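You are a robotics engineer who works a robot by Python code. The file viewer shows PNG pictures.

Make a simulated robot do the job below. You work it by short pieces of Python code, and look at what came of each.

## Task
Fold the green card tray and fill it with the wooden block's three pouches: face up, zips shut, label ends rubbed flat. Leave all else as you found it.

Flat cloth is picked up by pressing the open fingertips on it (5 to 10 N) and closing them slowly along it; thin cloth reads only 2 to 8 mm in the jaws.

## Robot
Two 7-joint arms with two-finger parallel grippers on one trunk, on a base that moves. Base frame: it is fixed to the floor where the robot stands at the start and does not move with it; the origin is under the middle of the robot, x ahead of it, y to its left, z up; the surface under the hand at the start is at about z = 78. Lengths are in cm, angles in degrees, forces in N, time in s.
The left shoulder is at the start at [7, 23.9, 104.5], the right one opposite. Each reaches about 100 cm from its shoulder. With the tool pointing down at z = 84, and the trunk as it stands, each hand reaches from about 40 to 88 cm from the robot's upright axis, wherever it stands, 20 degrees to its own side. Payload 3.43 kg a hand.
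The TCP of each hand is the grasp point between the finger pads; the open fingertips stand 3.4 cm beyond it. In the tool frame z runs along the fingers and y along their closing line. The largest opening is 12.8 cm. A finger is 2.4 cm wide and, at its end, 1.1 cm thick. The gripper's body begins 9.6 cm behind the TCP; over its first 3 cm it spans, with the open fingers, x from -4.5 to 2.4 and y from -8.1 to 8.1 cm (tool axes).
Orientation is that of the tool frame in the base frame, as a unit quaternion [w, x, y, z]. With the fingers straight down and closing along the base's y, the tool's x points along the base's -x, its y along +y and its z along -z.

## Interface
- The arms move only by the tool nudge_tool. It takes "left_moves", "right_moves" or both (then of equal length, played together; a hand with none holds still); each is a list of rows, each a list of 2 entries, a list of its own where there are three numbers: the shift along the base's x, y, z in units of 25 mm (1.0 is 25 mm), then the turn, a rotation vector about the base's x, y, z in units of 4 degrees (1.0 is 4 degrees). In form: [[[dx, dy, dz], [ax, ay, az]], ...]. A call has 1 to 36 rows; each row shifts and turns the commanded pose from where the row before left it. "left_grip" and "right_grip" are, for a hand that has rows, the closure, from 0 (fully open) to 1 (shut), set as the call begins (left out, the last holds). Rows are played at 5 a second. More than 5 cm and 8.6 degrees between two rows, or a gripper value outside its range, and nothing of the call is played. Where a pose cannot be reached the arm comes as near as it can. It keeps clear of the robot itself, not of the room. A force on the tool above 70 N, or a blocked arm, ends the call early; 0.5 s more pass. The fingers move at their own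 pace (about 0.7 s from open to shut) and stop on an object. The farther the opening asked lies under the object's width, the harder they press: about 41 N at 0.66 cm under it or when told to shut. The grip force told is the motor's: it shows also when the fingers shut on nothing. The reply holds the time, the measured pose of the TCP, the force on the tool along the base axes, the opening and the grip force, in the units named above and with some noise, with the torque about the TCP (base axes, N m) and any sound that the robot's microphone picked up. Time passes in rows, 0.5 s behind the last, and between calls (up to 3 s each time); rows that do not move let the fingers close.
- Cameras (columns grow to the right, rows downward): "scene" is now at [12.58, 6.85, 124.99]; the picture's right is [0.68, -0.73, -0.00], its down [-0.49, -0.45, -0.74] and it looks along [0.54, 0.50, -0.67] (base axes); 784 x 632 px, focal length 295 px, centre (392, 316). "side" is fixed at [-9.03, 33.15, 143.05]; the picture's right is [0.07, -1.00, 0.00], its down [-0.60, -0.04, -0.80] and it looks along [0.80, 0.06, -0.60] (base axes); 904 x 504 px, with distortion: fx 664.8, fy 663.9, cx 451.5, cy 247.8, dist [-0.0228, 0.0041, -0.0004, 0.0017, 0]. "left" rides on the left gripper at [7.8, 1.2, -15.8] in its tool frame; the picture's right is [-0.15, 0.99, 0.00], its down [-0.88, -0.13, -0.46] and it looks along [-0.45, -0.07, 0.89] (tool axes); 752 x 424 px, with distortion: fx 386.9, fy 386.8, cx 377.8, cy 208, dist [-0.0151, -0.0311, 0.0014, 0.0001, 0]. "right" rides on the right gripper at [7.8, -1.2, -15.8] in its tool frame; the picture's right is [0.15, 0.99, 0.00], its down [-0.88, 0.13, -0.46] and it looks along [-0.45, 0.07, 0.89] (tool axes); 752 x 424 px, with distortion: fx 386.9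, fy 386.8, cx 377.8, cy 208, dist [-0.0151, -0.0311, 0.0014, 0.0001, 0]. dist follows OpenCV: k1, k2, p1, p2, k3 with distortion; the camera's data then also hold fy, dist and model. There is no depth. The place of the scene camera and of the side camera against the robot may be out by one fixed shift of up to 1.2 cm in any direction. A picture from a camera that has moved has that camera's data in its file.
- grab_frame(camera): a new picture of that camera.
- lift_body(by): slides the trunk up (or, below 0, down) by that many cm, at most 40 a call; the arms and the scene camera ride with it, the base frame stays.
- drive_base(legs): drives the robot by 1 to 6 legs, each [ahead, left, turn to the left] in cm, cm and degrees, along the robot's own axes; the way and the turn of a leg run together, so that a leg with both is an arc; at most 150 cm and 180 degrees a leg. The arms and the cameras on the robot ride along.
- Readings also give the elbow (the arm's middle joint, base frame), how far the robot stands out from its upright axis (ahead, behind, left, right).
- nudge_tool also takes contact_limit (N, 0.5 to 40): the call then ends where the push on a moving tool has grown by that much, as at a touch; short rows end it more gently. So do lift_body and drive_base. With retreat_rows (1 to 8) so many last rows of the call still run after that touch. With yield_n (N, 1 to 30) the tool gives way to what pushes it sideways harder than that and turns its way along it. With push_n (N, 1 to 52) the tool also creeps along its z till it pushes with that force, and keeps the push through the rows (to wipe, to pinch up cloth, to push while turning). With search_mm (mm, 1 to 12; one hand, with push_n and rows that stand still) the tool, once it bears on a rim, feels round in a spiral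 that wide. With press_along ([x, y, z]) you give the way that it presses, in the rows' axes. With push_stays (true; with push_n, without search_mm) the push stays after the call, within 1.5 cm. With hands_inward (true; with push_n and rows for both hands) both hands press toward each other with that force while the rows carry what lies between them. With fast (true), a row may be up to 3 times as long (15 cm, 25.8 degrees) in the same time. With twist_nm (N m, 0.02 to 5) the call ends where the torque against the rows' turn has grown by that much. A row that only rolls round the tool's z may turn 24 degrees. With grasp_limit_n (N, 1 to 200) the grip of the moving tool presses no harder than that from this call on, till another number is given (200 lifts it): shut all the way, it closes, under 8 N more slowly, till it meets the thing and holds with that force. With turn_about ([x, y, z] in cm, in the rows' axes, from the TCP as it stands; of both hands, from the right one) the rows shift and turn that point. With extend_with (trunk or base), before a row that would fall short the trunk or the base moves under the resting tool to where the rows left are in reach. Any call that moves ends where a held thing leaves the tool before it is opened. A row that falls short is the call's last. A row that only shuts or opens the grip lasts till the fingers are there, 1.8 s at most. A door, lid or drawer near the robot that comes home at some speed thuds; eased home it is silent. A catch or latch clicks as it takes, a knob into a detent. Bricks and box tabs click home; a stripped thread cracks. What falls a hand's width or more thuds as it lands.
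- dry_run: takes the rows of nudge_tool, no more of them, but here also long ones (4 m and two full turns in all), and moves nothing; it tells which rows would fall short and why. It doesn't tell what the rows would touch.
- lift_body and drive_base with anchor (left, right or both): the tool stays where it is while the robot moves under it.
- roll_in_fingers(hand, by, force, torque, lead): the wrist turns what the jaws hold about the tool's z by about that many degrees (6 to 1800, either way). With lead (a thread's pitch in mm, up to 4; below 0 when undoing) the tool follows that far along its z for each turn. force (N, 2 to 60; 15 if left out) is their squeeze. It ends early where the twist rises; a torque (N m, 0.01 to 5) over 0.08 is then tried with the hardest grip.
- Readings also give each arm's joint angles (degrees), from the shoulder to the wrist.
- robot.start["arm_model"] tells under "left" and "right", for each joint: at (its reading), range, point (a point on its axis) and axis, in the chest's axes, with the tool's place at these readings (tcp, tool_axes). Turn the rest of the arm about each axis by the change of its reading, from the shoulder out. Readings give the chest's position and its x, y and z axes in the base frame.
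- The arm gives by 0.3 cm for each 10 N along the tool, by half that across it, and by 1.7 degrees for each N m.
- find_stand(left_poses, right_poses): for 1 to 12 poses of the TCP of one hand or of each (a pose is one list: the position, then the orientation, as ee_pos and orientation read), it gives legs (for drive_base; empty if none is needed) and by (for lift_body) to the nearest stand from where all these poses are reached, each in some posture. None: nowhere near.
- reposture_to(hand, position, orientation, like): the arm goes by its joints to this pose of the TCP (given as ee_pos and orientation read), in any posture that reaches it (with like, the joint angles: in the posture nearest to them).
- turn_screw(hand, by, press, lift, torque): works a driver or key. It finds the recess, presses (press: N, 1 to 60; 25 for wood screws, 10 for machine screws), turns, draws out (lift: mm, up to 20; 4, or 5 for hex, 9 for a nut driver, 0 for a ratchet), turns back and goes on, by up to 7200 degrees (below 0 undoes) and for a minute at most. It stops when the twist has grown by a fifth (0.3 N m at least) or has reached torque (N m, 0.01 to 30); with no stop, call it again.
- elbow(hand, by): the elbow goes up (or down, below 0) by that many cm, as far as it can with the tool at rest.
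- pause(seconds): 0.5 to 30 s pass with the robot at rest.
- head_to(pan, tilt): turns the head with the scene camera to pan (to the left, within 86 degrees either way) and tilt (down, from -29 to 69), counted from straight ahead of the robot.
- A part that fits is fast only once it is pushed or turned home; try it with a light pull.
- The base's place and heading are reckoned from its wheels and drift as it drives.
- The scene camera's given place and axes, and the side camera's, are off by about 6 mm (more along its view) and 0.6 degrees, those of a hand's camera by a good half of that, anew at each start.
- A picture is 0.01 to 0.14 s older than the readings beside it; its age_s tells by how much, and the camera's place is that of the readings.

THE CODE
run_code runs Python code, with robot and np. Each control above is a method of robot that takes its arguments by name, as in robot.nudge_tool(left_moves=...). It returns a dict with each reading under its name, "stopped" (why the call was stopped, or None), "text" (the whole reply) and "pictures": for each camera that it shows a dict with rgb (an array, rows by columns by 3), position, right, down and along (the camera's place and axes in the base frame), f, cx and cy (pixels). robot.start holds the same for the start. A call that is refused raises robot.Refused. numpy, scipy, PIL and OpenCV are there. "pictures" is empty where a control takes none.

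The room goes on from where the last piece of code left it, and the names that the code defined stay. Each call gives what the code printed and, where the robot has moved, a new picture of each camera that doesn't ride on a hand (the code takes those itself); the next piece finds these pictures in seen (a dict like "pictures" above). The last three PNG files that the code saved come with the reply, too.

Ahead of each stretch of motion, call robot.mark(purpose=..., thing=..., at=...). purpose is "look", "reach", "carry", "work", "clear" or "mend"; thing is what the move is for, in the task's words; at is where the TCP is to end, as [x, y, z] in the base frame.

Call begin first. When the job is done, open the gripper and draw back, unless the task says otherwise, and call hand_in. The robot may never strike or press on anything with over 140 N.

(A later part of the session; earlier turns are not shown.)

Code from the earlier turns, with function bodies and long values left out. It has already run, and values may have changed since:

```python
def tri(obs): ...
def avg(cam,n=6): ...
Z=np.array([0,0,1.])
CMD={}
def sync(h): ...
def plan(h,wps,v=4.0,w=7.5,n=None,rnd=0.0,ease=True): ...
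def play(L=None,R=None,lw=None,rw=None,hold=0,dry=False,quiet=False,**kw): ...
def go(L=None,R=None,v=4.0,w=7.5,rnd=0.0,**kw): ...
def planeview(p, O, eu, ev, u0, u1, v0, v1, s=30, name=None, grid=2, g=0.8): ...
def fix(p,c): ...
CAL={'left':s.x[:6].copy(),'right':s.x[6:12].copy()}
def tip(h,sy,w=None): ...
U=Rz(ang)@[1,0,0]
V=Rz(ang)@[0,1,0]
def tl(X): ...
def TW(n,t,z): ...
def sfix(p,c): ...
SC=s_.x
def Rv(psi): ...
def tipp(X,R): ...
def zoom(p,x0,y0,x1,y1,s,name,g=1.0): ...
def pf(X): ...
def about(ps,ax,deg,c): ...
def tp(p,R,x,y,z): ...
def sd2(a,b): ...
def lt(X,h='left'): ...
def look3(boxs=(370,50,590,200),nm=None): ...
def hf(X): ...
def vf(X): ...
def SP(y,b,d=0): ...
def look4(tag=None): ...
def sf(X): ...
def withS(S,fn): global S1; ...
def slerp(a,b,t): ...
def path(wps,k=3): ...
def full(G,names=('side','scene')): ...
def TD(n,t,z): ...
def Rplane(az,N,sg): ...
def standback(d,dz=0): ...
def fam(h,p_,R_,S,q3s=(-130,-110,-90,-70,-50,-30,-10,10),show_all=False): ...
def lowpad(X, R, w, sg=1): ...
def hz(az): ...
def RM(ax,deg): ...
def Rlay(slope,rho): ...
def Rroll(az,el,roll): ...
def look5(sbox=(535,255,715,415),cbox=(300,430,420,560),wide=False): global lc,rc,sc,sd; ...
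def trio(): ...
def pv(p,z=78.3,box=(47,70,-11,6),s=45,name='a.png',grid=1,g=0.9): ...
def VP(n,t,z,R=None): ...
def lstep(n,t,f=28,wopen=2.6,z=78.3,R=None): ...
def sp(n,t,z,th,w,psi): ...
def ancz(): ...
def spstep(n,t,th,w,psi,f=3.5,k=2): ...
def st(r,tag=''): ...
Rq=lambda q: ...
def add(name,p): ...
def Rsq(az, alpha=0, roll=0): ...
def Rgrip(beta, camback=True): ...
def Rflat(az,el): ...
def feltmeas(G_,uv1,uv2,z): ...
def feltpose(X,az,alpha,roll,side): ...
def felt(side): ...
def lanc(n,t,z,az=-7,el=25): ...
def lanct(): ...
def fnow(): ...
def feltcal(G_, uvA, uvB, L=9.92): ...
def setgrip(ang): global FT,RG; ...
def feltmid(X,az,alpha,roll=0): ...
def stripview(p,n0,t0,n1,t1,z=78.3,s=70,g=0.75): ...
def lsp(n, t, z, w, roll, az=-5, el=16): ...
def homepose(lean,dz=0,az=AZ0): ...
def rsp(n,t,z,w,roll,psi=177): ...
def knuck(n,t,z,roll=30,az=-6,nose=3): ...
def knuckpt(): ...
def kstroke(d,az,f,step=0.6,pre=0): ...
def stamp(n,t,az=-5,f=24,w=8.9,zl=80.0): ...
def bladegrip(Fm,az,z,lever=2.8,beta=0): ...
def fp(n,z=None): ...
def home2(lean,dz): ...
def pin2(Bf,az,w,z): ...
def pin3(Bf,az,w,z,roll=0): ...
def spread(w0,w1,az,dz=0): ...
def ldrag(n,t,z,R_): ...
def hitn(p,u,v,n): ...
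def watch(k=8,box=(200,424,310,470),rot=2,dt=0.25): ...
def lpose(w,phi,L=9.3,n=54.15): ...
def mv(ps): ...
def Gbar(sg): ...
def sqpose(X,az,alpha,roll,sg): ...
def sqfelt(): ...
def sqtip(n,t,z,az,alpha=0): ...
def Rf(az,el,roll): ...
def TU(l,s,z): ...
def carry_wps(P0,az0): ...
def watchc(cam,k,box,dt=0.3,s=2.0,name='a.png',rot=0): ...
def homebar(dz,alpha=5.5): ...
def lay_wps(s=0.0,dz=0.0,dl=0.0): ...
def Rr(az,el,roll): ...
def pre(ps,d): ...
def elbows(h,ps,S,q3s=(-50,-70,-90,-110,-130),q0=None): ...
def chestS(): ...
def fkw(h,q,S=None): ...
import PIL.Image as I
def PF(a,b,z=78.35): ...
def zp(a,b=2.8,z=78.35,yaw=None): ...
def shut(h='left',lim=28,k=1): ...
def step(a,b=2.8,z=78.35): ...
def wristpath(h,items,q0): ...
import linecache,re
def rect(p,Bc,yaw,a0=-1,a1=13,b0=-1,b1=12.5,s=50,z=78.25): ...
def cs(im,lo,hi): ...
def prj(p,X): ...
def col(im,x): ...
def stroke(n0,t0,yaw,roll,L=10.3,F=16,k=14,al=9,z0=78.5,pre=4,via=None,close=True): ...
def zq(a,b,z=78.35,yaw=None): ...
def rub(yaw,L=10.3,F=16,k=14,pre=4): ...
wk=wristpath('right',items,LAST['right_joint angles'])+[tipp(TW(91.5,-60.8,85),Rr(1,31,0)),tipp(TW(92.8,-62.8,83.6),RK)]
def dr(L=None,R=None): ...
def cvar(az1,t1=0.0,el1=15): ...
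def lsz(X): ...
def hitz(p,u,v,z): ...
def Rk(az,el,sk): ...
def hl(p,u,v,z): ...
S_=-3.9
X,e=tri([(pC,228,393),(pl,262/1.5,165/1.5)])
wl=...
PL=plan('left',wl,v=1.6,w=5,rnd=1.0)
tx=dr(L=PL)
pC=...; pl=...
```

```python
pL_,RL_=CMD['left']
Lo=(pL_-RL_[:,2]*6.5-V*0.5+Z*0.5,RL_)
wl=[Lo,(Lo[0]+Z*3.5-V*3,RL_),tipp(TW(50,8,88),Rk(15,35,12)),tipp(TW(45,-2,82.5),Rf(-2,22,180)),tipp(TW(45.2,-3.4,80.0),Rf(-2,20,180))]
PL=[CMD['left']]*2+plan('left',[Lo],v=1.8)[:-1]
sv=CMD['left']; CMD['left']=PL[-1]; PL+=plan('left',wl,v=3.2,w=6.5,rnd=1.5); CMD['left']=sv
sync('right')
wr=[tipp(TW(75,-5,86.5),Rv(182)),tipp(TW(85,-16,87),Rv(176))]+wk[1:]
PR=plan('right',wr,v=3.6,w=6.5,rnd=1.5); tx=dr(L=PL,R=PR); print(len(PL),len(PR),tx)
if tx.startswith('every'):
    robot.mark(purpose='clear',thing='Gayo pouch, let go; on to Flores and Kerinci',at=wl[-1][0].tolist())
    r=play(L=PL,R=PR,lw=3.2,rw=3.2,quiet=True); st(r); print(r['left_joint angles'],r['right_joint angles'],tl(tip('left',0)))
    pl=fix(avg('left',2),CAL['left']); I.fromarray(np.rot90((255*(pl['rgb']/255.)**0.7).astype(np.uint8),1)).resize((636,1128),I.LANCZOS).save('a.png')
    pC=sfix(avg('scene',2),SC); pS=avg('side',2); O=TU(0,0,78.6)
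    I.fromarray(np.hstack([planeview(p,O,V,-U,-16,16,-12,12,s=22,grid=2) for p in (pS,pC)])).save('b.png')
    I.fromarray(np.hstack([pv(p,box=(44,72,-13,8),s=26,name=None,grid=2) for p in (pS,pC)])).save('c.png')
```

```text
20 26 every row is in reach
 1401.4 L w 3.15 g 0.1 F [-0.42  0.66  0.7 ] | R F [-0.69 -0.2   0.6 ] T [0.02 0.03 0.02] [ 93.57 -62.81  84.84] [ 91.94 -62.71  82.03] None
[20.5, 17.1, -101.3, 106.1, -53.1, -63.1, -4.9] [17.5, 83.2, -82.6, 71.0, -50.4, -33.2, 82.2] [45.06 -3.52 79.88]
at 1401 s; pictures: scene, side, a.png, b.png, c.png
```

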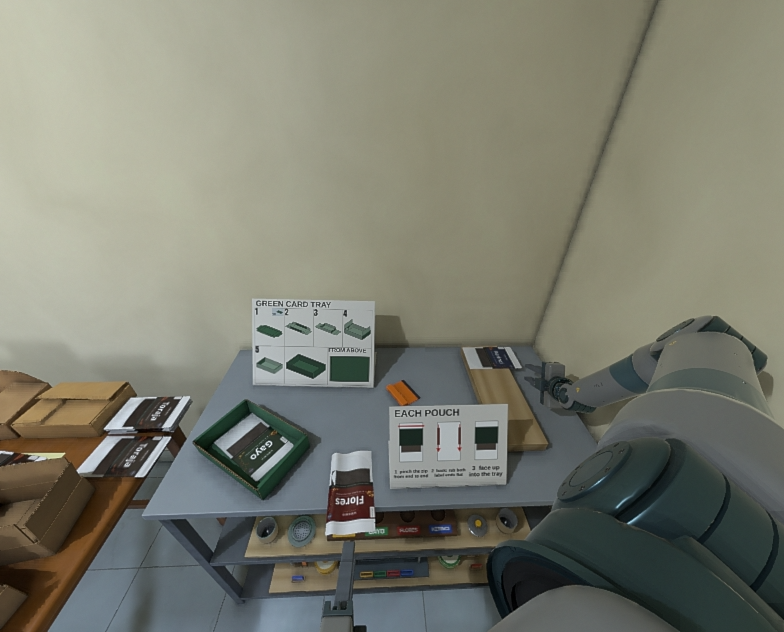

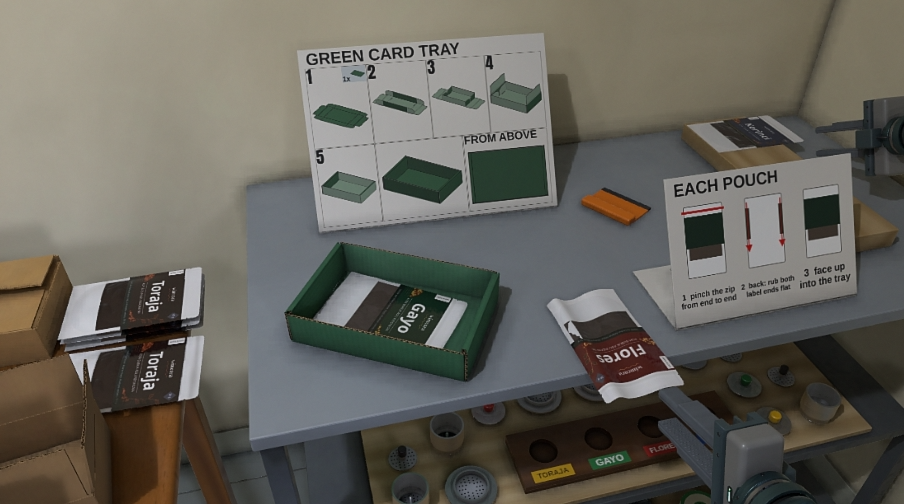

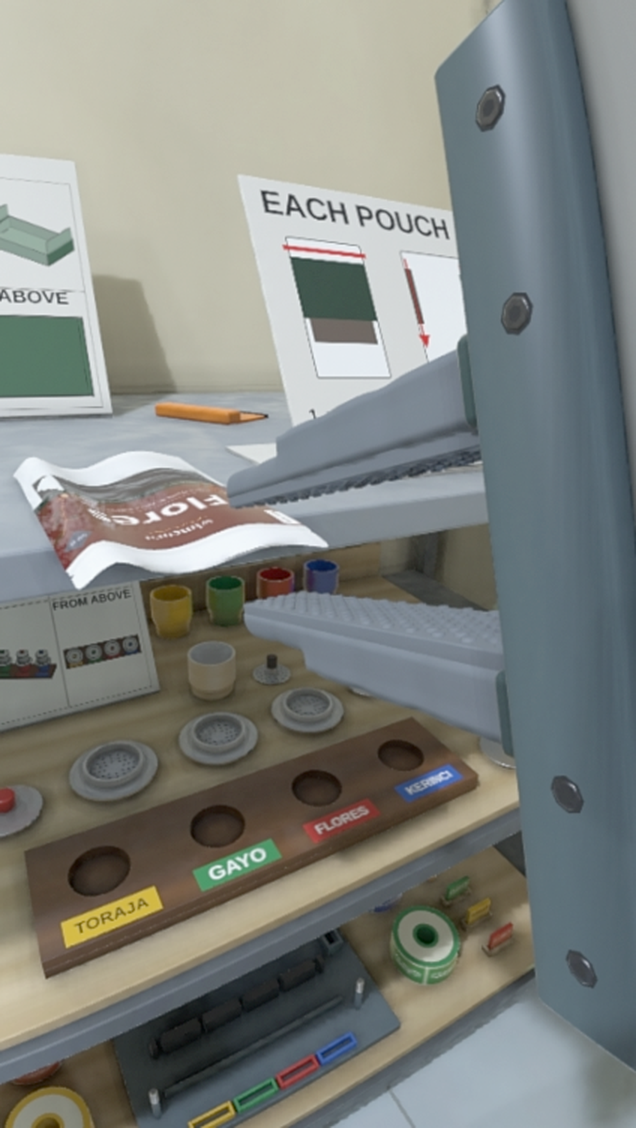

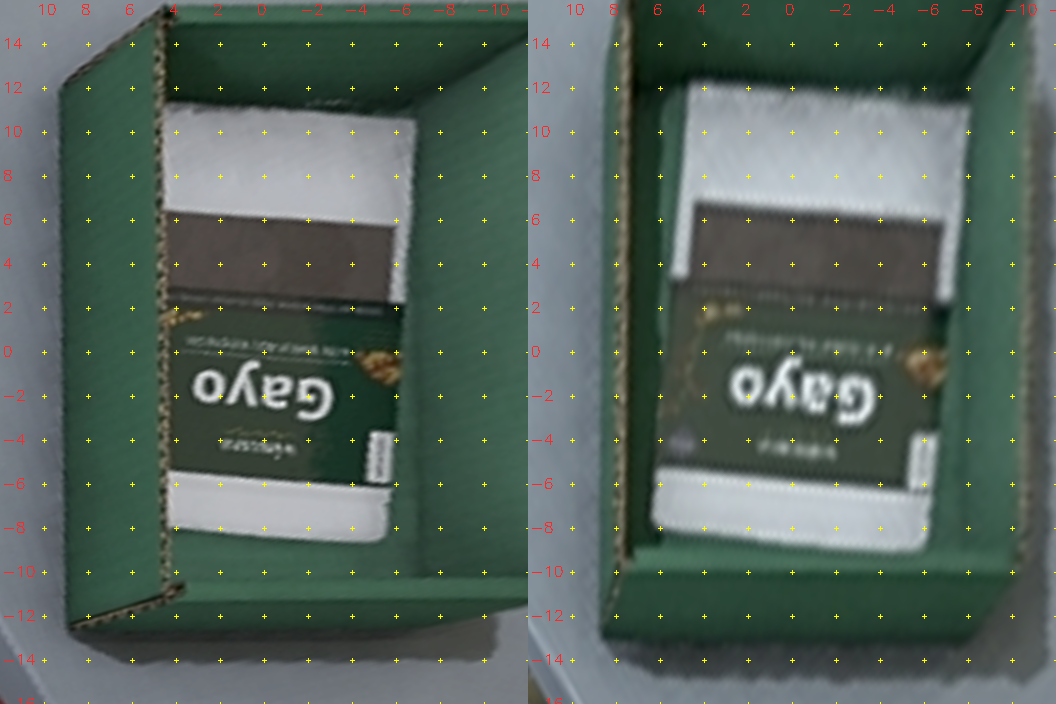

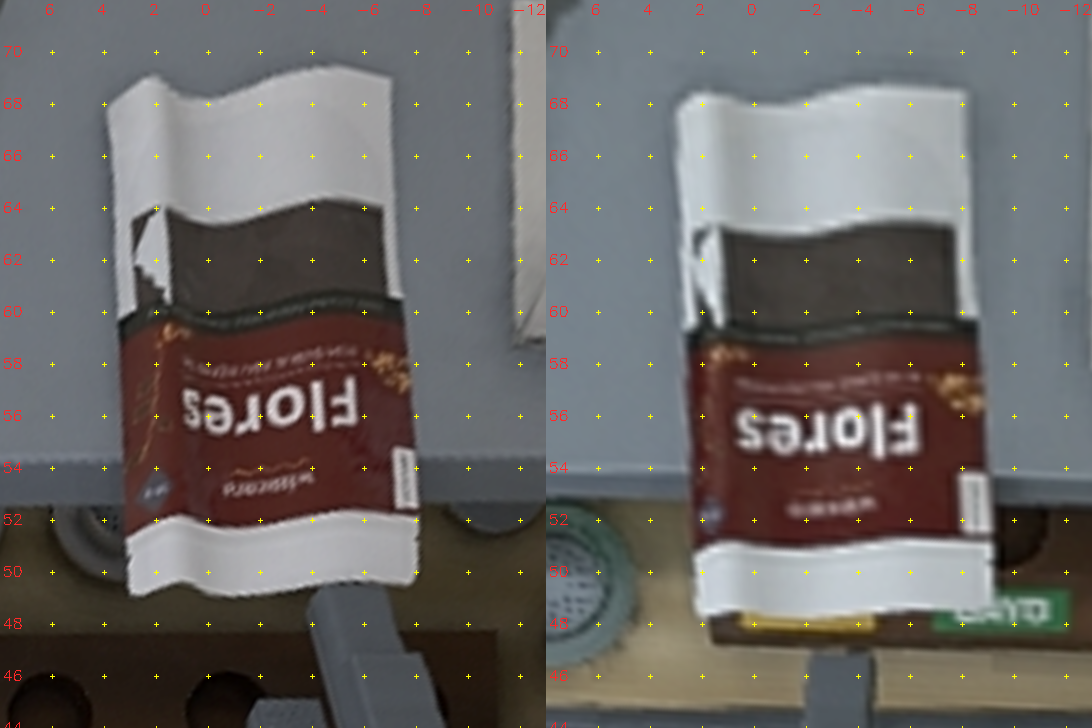

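```python
pS=avg('side',4)
I.fromarray(pv(pS,z=81.6,box=(62,114,-72,-38),s=16,name=None,grid=2)).save('c.png')
g=tipp(TW(53.2,-3.0,78.65),Rf(2,19,180))
robot.mark(purpose='reach',thing='Flores pouch, by its zip end',at=g[0].tolist())
r=go(L=[tipp(TW(48.8,-3.1,79.0),Rf(1,19,180)),g],v=1.8,rnd=1.0,lw=2.6,quiet=True); st(r); print(tl(tip('left',0)))
r=play(L=[CMD['left']]*2,lw=0.08,grasp_limit_n=200,quiet=True); st(r)
pl=fix(avg('left',1),CAL['left']); I.fromarray(np.rot90((255*(pl['rgb']/255.)**0.7).astype(np.uint8),1)[220:500]).resize((1272,840),I.LANCZOS).save('a.png')
```

```text
1403.2 L w 2.55 g 0.0 F [0.16 0.16 1.  ] | R F [-0.43 -1.02  0.2 ] T [ 0.01 -0.03  0.01] [ 93.58 -62.8   84.85] [ 91.94 -62.7   82.04] None
[52.98 -3.15 78.73]
 1404.2 L w 0.15 g 40.9 F [-1.1  -0.17 -0.7 ] | R F [-0.92  0.08  0.1 ] T [0.03 0.01 0.02] [ 93.57 -62.81  84.84] [ 91.94 -62.71  82.03] None
at 1404 s; pictures: scene, side, c.png, a.png
```

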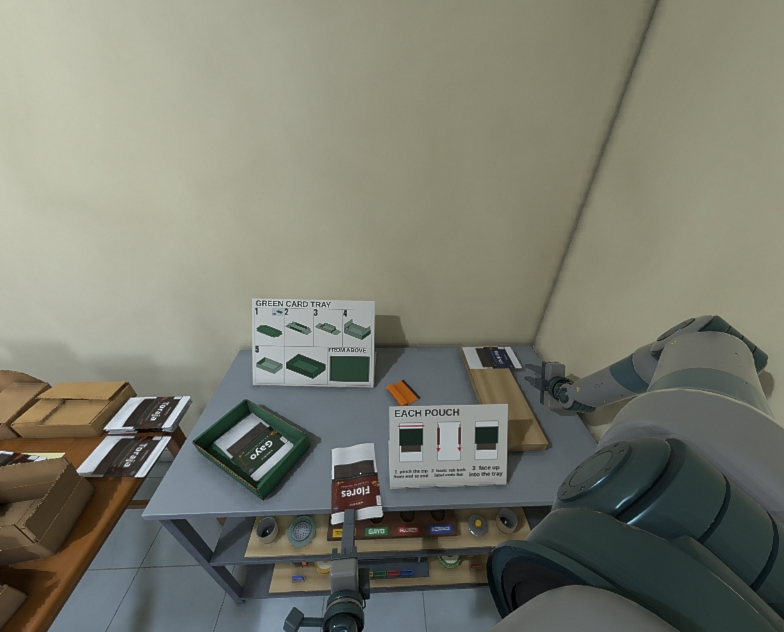

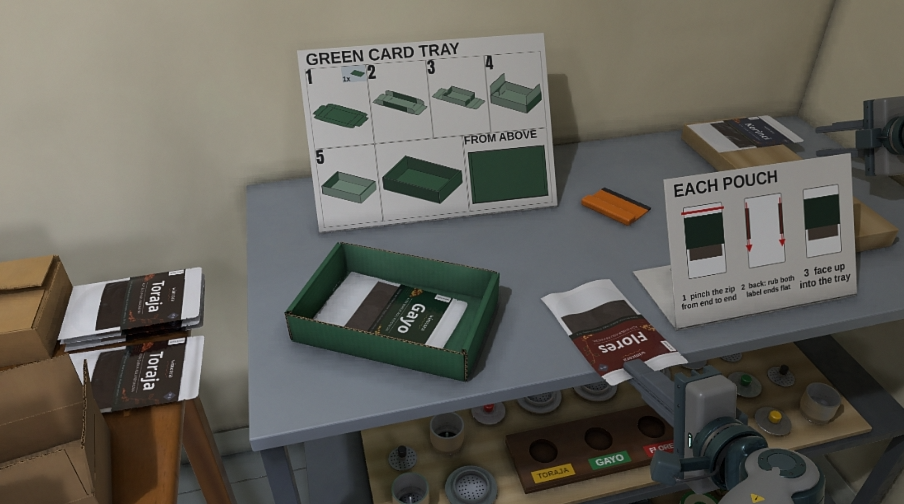

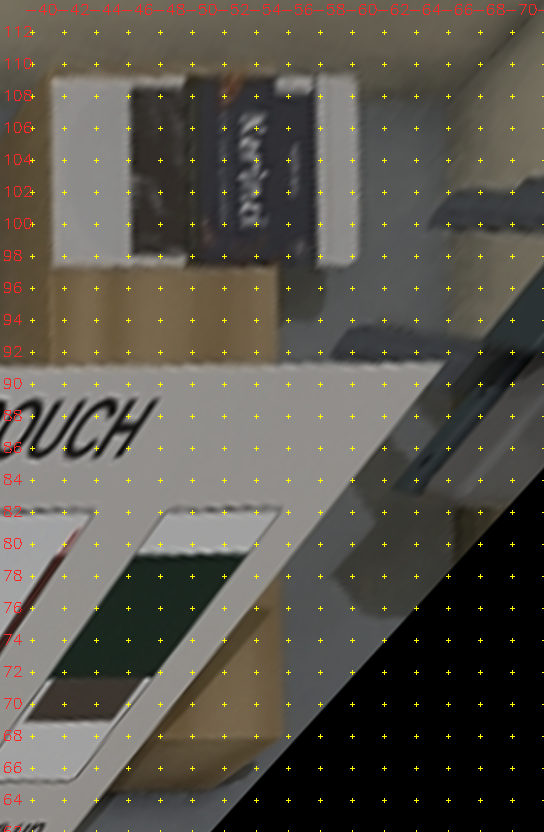

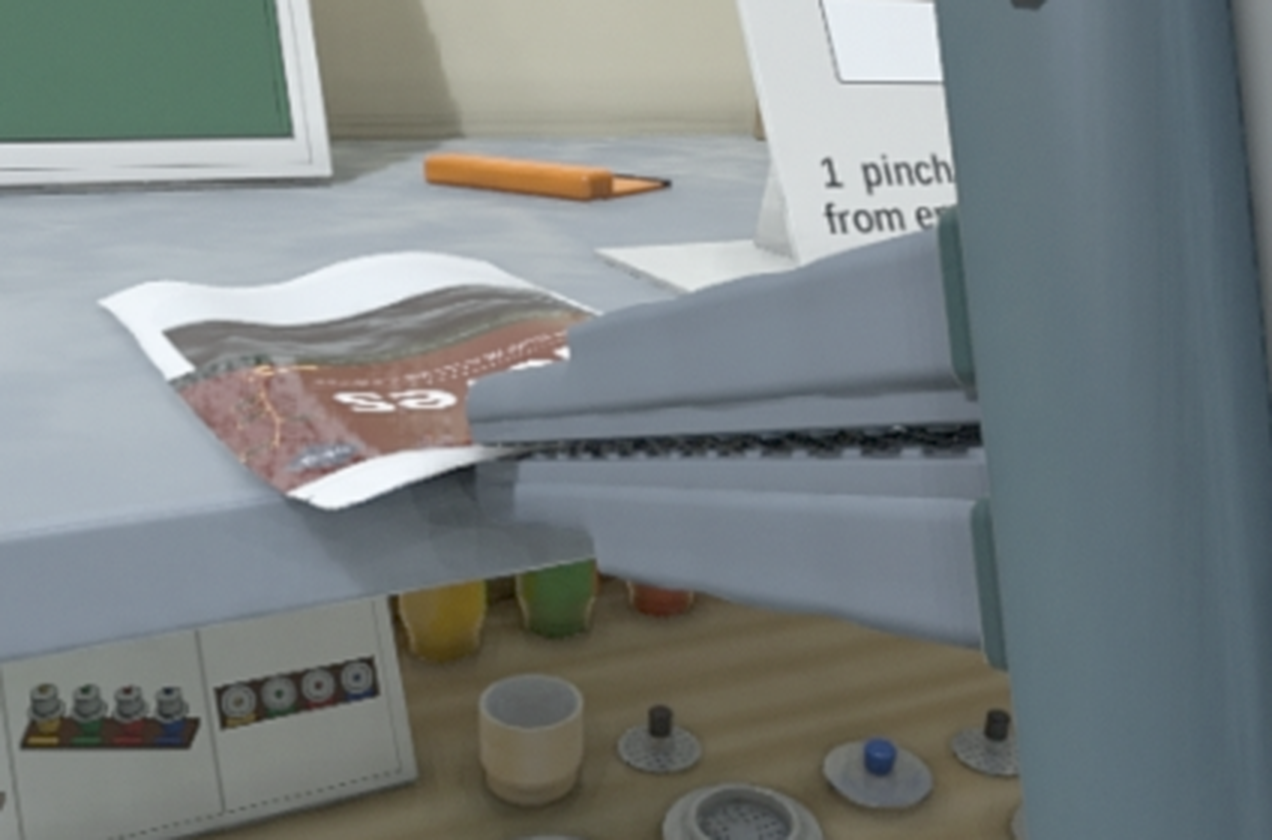

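```python
o=tipp(TW(50.2,-3.1,78.5),Rf(1,3,180)); g=tipp(TW(53.6,-3.0,78.5),Rf(1,2,180))
print(dr(L=plan('left',[o,g],v=1.2,w=5)))
robot.mark(purpose='mend',thing='Flores pouch, deeper hold',at=g[0].tolist())
r=go(L=[o],v=1.2,w=5,quiet=True); st(r); print(tl(tip('left',0)))
r=play(L=[o]+plan('left',[g],n=4),lw=2.4,quiet=True); st(r); print(tl(tip('left',0)),r['left_joint angles'])
pS=avg('side',1)
r=play(L=[CMD['left']]*2,lw=0.14,quiet=True); st(r)
pS2=avg('side',1)
I.fromarray(np.hstack([pv(p,box=(44,74,-13,8),s=24,name=None,grid=2) for p in (pS,pS2)])).save('c.png')
pl=fix(avg('left',1),CAL['left']); I.fromarray(np.rot90((255*(pl['rgb']/255.)**0.7).astype(np.uint8),1)[220:500]).resize((1272,840),I.LANCZOS).save('a.png')
```

```text
every row is in reach
 1405.8 L w 0.15 g 41.3 F [ 0.47  0.48 -0.7 ] | R F [-0.13 -0.06 -0.6 ] T [-0.02  0.01 -0.03] [ 93.58 -62.82  84.84] [ 91.95 -62.72  82.03] None
[49.8  -3.15 78.48]
 1407.6 L w 2.41 g 0.1 F [-0.64  0.31 -0.5 ] | R F [-0.48  0.15 -0.3 ] T [-0.02 -0.02 -0.01] [ 93.58 -62.8   84.84] [ 91.94 -62.7   82.03] None
[53.3  -3.11 78.65] [21.0, 7.9, -100.3, 80.2, -79.1, -60.7, 22.3]
 1408.5 L w 0.17 g 40.3 F [-0.21 -0.67 -0.3 ] | R F [ 0.19 -0.06 -1.  ] T [0. 0. 0.] [ 93.57 -62.82  84.84] [ 91.94 -62.72  82.03] None
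at 1409 s; pictures: scene, side, c.png, a.png
```

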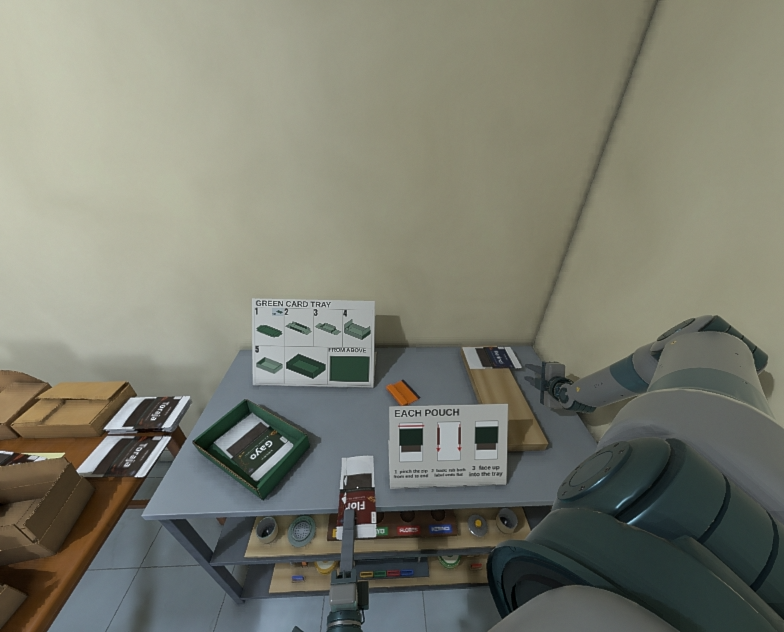

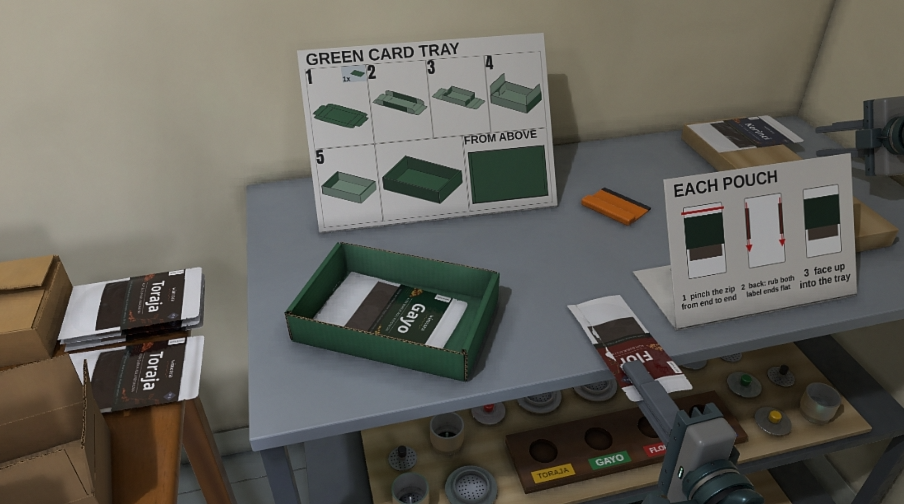

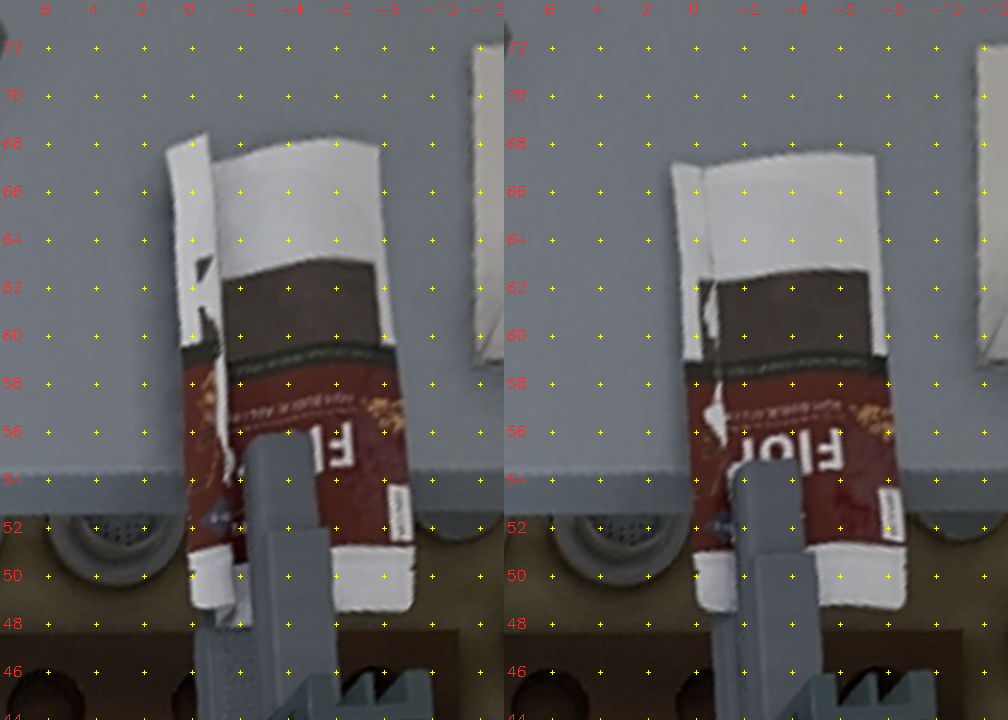

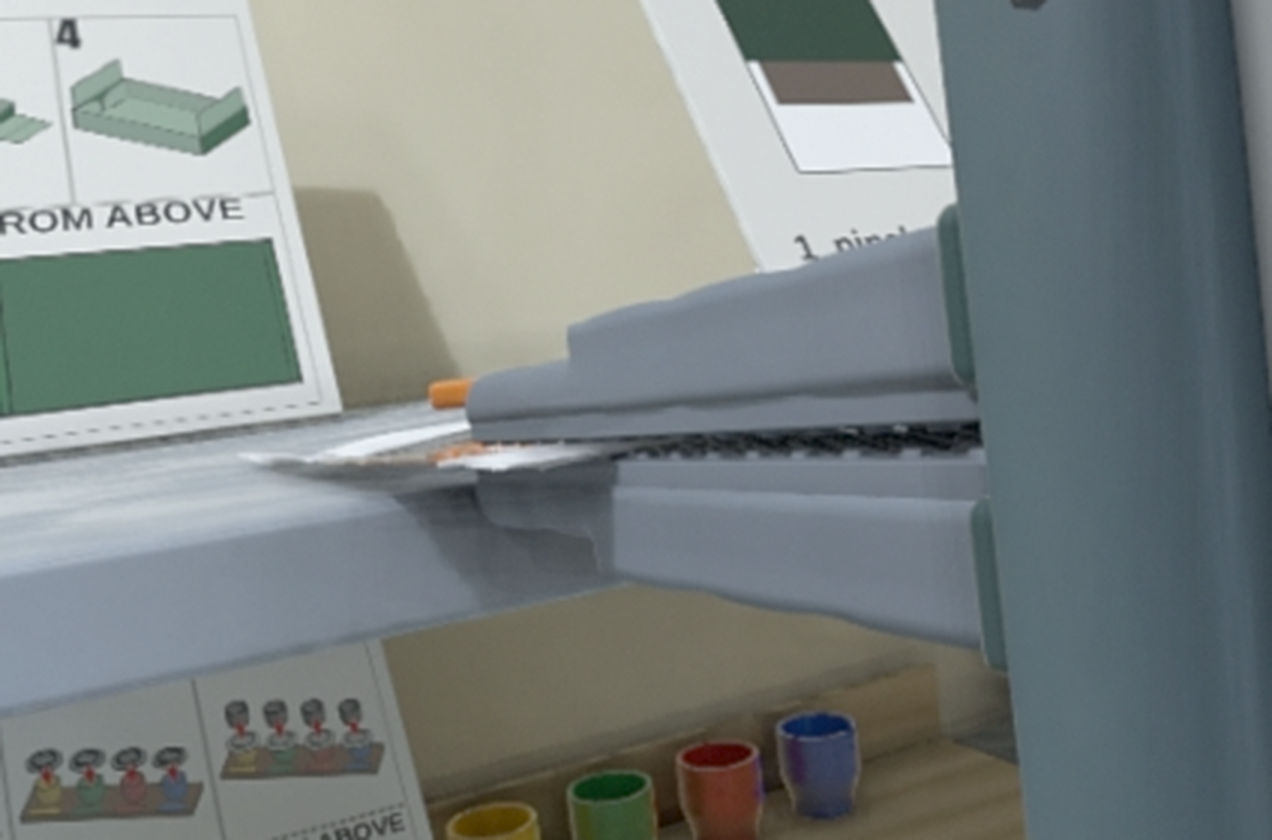

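```python
robot.mark(purpose='mend',thing='Flores pouch, free the pleat',at=CMD['left'][0].tolist())
r=play(L=[CMD['left']]*2,lw=3.0,quiet=True); st(r)
pS=avg('side',1); pC=sfix(avg('scene',1),SC)
I.fromarray(np.hstack([pv(p,box=(44,74,-13,8),s=24,name=None,grid=2) for p in (pS,pC)])).save('c.png')
pl=fix(avg('left',1),CAL['left']); I.fromarray(np.rot90((255*(pl['rgb']/255.)**0.7).astype(np.uint8),1)[220:500]).resize((1272,840),I.LANCZOS).save('a.png')
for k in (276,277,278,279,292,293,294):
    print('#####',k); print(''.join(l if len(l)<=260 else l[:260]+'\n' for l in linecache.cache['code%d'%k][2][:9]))
```

```text
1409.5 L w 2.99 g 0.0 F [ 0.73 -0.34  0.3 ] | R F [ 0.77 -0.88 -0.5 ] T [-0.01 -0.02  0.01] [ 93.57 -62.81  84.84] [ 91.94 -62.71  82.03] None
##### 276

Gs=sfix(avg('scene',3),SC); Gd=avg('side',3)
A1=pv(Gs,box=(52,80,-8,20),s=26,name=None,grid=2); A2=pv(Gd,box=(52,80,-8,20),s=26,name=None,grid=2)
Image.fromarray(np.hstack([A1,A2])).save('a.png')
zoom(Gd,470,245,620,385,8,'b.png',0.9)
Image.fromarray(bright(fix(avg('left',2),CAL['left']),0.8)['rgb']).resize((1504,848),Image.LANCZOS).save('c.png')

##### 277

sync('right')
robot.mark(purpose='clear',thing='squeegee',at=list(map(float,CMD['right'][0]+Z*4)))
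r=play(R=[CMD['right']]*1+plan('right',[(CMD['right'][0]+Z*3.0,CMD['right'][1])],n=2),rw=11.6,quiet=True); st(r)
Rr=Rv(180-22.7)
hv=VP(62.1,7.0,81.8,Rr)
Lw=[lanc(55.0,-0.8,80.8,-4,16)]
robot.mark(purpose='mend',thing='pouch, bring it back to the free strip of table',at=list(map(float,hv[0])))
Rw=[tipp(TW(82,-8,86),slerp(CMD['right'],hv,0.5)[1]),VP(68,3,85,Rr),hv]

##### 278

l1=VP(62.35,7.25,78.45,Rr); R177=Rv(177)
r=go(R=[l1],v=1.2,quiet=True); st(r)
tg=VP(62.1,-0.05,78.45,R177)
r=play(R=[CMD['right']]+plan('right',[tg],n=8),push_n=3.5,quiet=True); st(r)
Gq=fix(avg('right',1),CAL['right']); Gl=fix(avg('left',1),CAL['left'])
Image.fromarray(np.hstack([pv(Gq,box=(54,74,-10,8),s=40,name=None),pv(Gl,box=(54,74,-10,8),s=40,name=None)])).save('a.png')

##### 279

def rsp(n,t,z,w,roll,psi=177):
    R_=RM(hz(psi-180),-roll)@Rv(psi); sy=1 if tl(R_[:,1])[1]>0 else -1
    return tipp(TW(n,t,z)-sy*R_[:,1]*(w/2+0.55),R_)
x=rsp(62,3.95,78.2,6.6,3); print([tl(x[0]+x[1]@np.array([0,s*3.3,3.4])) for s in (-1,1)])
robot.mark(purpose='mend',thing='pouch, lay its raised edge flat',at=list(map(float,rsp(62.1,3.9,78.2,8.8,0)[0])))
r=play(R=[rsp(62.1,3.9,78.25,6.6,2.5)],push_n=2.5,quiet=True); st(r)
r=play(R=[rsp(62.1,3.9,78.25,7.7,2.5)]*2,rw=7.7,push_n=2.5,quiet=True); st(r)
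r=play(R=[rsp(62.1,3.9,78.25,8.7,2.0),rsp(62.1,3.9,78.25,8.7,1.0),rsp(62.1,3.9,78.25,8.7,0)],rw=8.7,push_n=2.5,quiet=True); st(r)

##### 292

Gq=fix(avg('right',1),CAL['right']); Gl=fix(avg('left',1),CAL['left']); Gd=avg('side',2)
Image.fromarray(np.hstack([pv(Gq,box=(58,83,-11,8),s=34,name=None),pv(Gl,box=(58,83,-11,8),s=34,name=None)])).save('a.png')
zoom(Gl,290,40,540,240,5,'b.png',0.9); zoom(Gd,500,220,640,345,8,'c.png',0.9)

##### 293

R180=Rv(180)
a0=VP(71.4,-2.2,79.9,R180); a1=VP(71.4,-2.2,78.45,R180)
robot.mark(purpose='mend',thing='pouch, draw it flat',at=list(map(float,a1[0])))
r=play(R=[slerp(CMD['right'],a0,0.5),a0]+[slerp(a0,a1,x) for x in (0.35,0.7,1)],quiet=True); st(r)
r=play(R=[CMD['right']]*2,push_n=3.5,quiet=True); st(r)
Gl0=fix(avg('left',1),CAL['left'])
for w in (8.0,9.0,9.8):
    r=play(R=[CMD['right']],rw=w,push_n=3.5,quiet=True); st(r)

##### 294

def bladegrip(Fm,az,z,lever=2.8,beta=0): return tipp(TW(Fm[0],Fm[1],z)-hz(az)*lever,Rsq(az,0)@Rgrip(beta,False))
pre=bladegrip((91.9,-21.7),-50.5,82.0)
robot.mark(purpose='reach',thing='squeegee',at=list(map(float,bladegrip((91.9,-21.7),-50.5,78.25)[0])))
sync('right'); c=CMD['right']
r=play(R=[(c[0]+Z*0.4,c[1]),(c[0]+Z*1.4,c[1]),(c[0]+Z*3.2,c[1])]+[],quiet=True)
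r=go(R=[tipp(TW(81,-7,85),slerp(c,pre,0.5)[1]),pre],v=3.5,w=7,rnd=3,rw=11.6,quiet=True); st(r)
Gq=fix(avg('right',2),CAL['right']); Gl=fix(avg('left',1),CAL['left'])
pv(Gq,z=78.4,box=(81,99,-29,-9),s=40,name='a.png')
at 1411 s; pictures: scene, side, c.png, a.png
```

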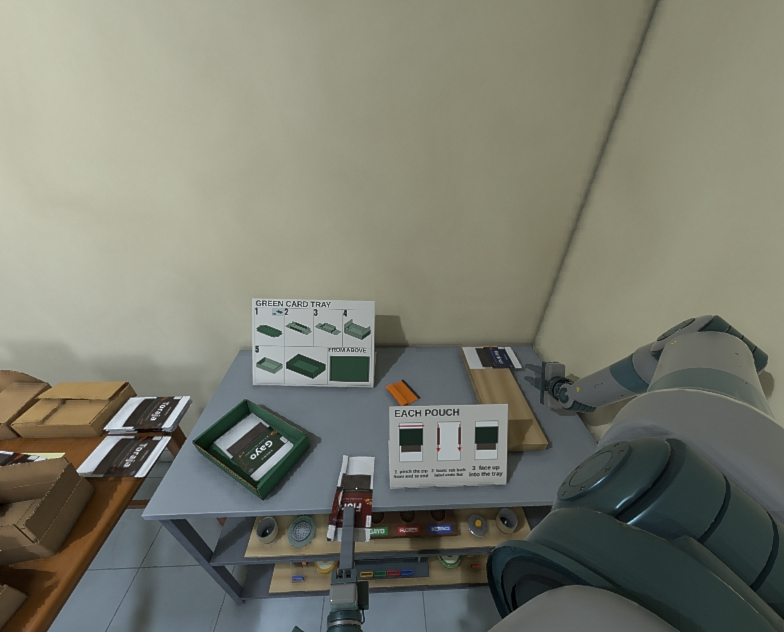

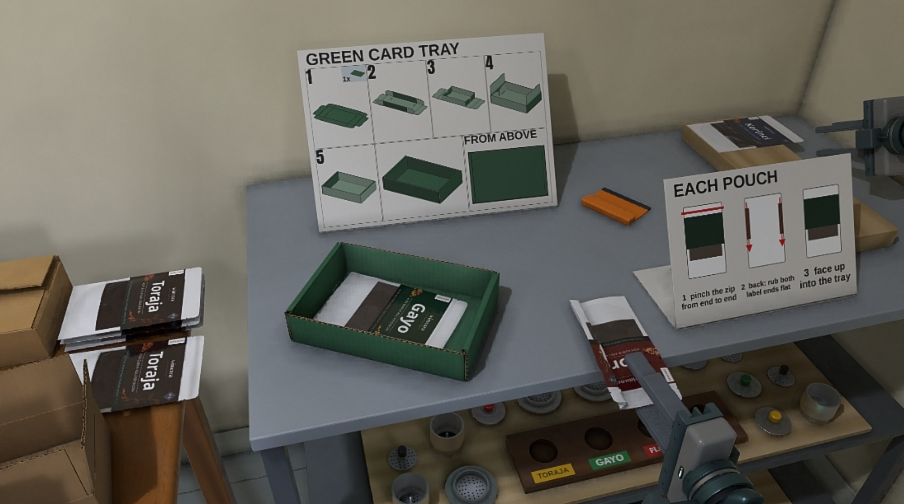

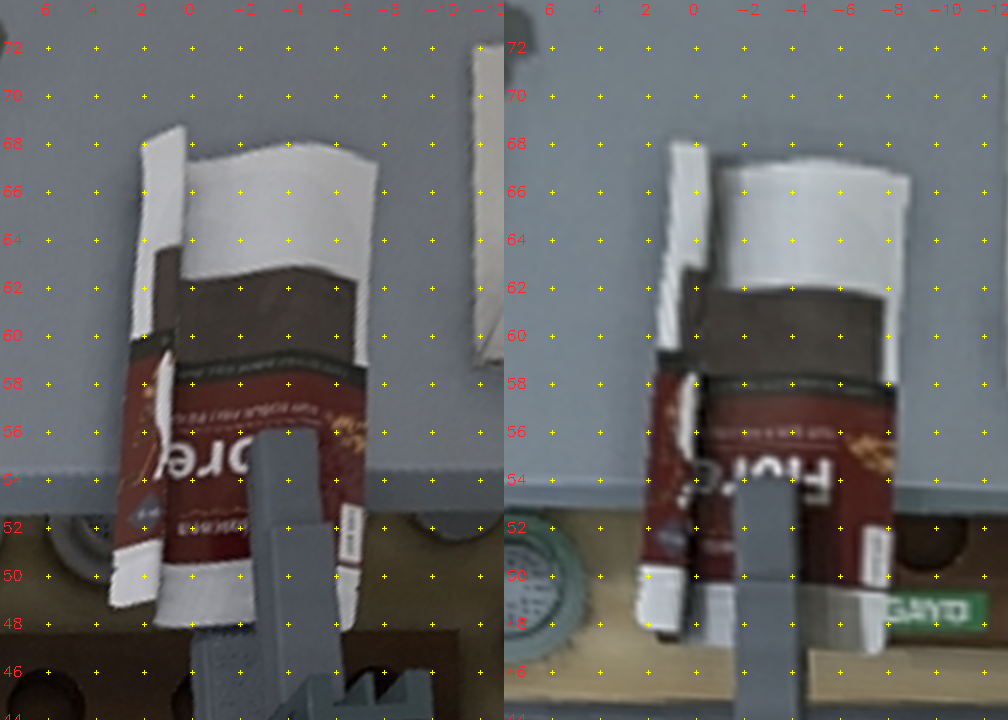

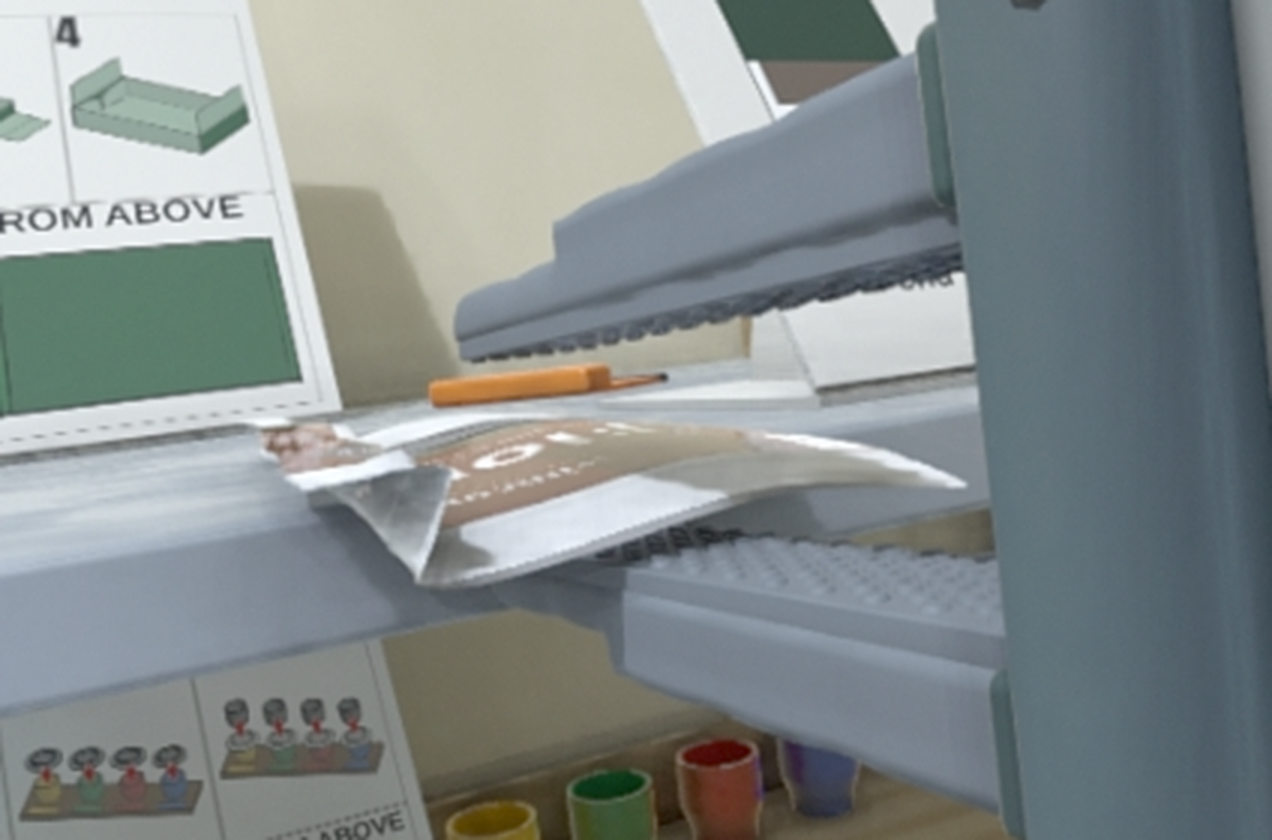

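```python
def lsp2(n,t,z,roll,el=70,az=-2):
    return tipp(TW(n,t,z),RM(hz(az),roll)@Rf(az,el,270))
x=lsp2(60,-3.3,78.7,3); print([tl(x[0]+x[1]@np.array([0,s*1.65,3.4])) for s in (-1,1)], tl(x[1][:,0]))
cL=CMD['left']
wl=[(cL[0]-hz(1)*6.8,cL[1]),tipp(TW(47,-3.2,83),Rf(0,22,205)),tipp(TW(54,-3.3,85),Rf(-1,55,250)),lsp2(59.7,-3.4,82.3,3)]
PL=plan('left',wl,v=3.0,w=7.5,rnd=1.0); tx=dr(L=PL); print(len(PL),tx)
if tx.startswith('every'):
    robot.mark(purpose='mend',thing='Flores pouch, spread the pleat',at=x[0].tolist())
    r=play(L=PL,quiet=True); st(r); print(r['left_joint angles'],tl(tip('left',1)),tl(tip('left',-1)))
    pl=fix(avg('left',1),CAL['left']); pC=sfix(avg('scene',1),SC)
    I.fromarray(np.hstack([pv(p,box=(46,72,-11,6),s=32,name=None,grid=1) for p in (pl,pC)])).save('c.png')
    I.fromarray((255*(pl['rgb']/255.)**0.8).astype(np.uint8)).resize((1128,636),I.LANCZOS).save('a.png')
```

```text
[array([60.06, -1.65, 78.79]), array([59.94, -4.95, 78.61])] [ 0.94 -0.05  0.34]
19 every row is in reach
 1415.5 L w 2.99 g 0.0 F [ 0.95  0.01 -0.4 ] | R F [-0.64  0.31 -0.2 ] T [0.02 0.04 0.02] [ 93.59 -62.82  84.82] [ 91.95 -62.71  82.02] None
[63.3, -8.5, -104.1, 87.9, 43.5, -75.2, -110.7] [59.6  -5.04 82.08] [59.69 -2.06 82.24]
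at 1415 s; pictures: scene, side, c.png, a.png
```

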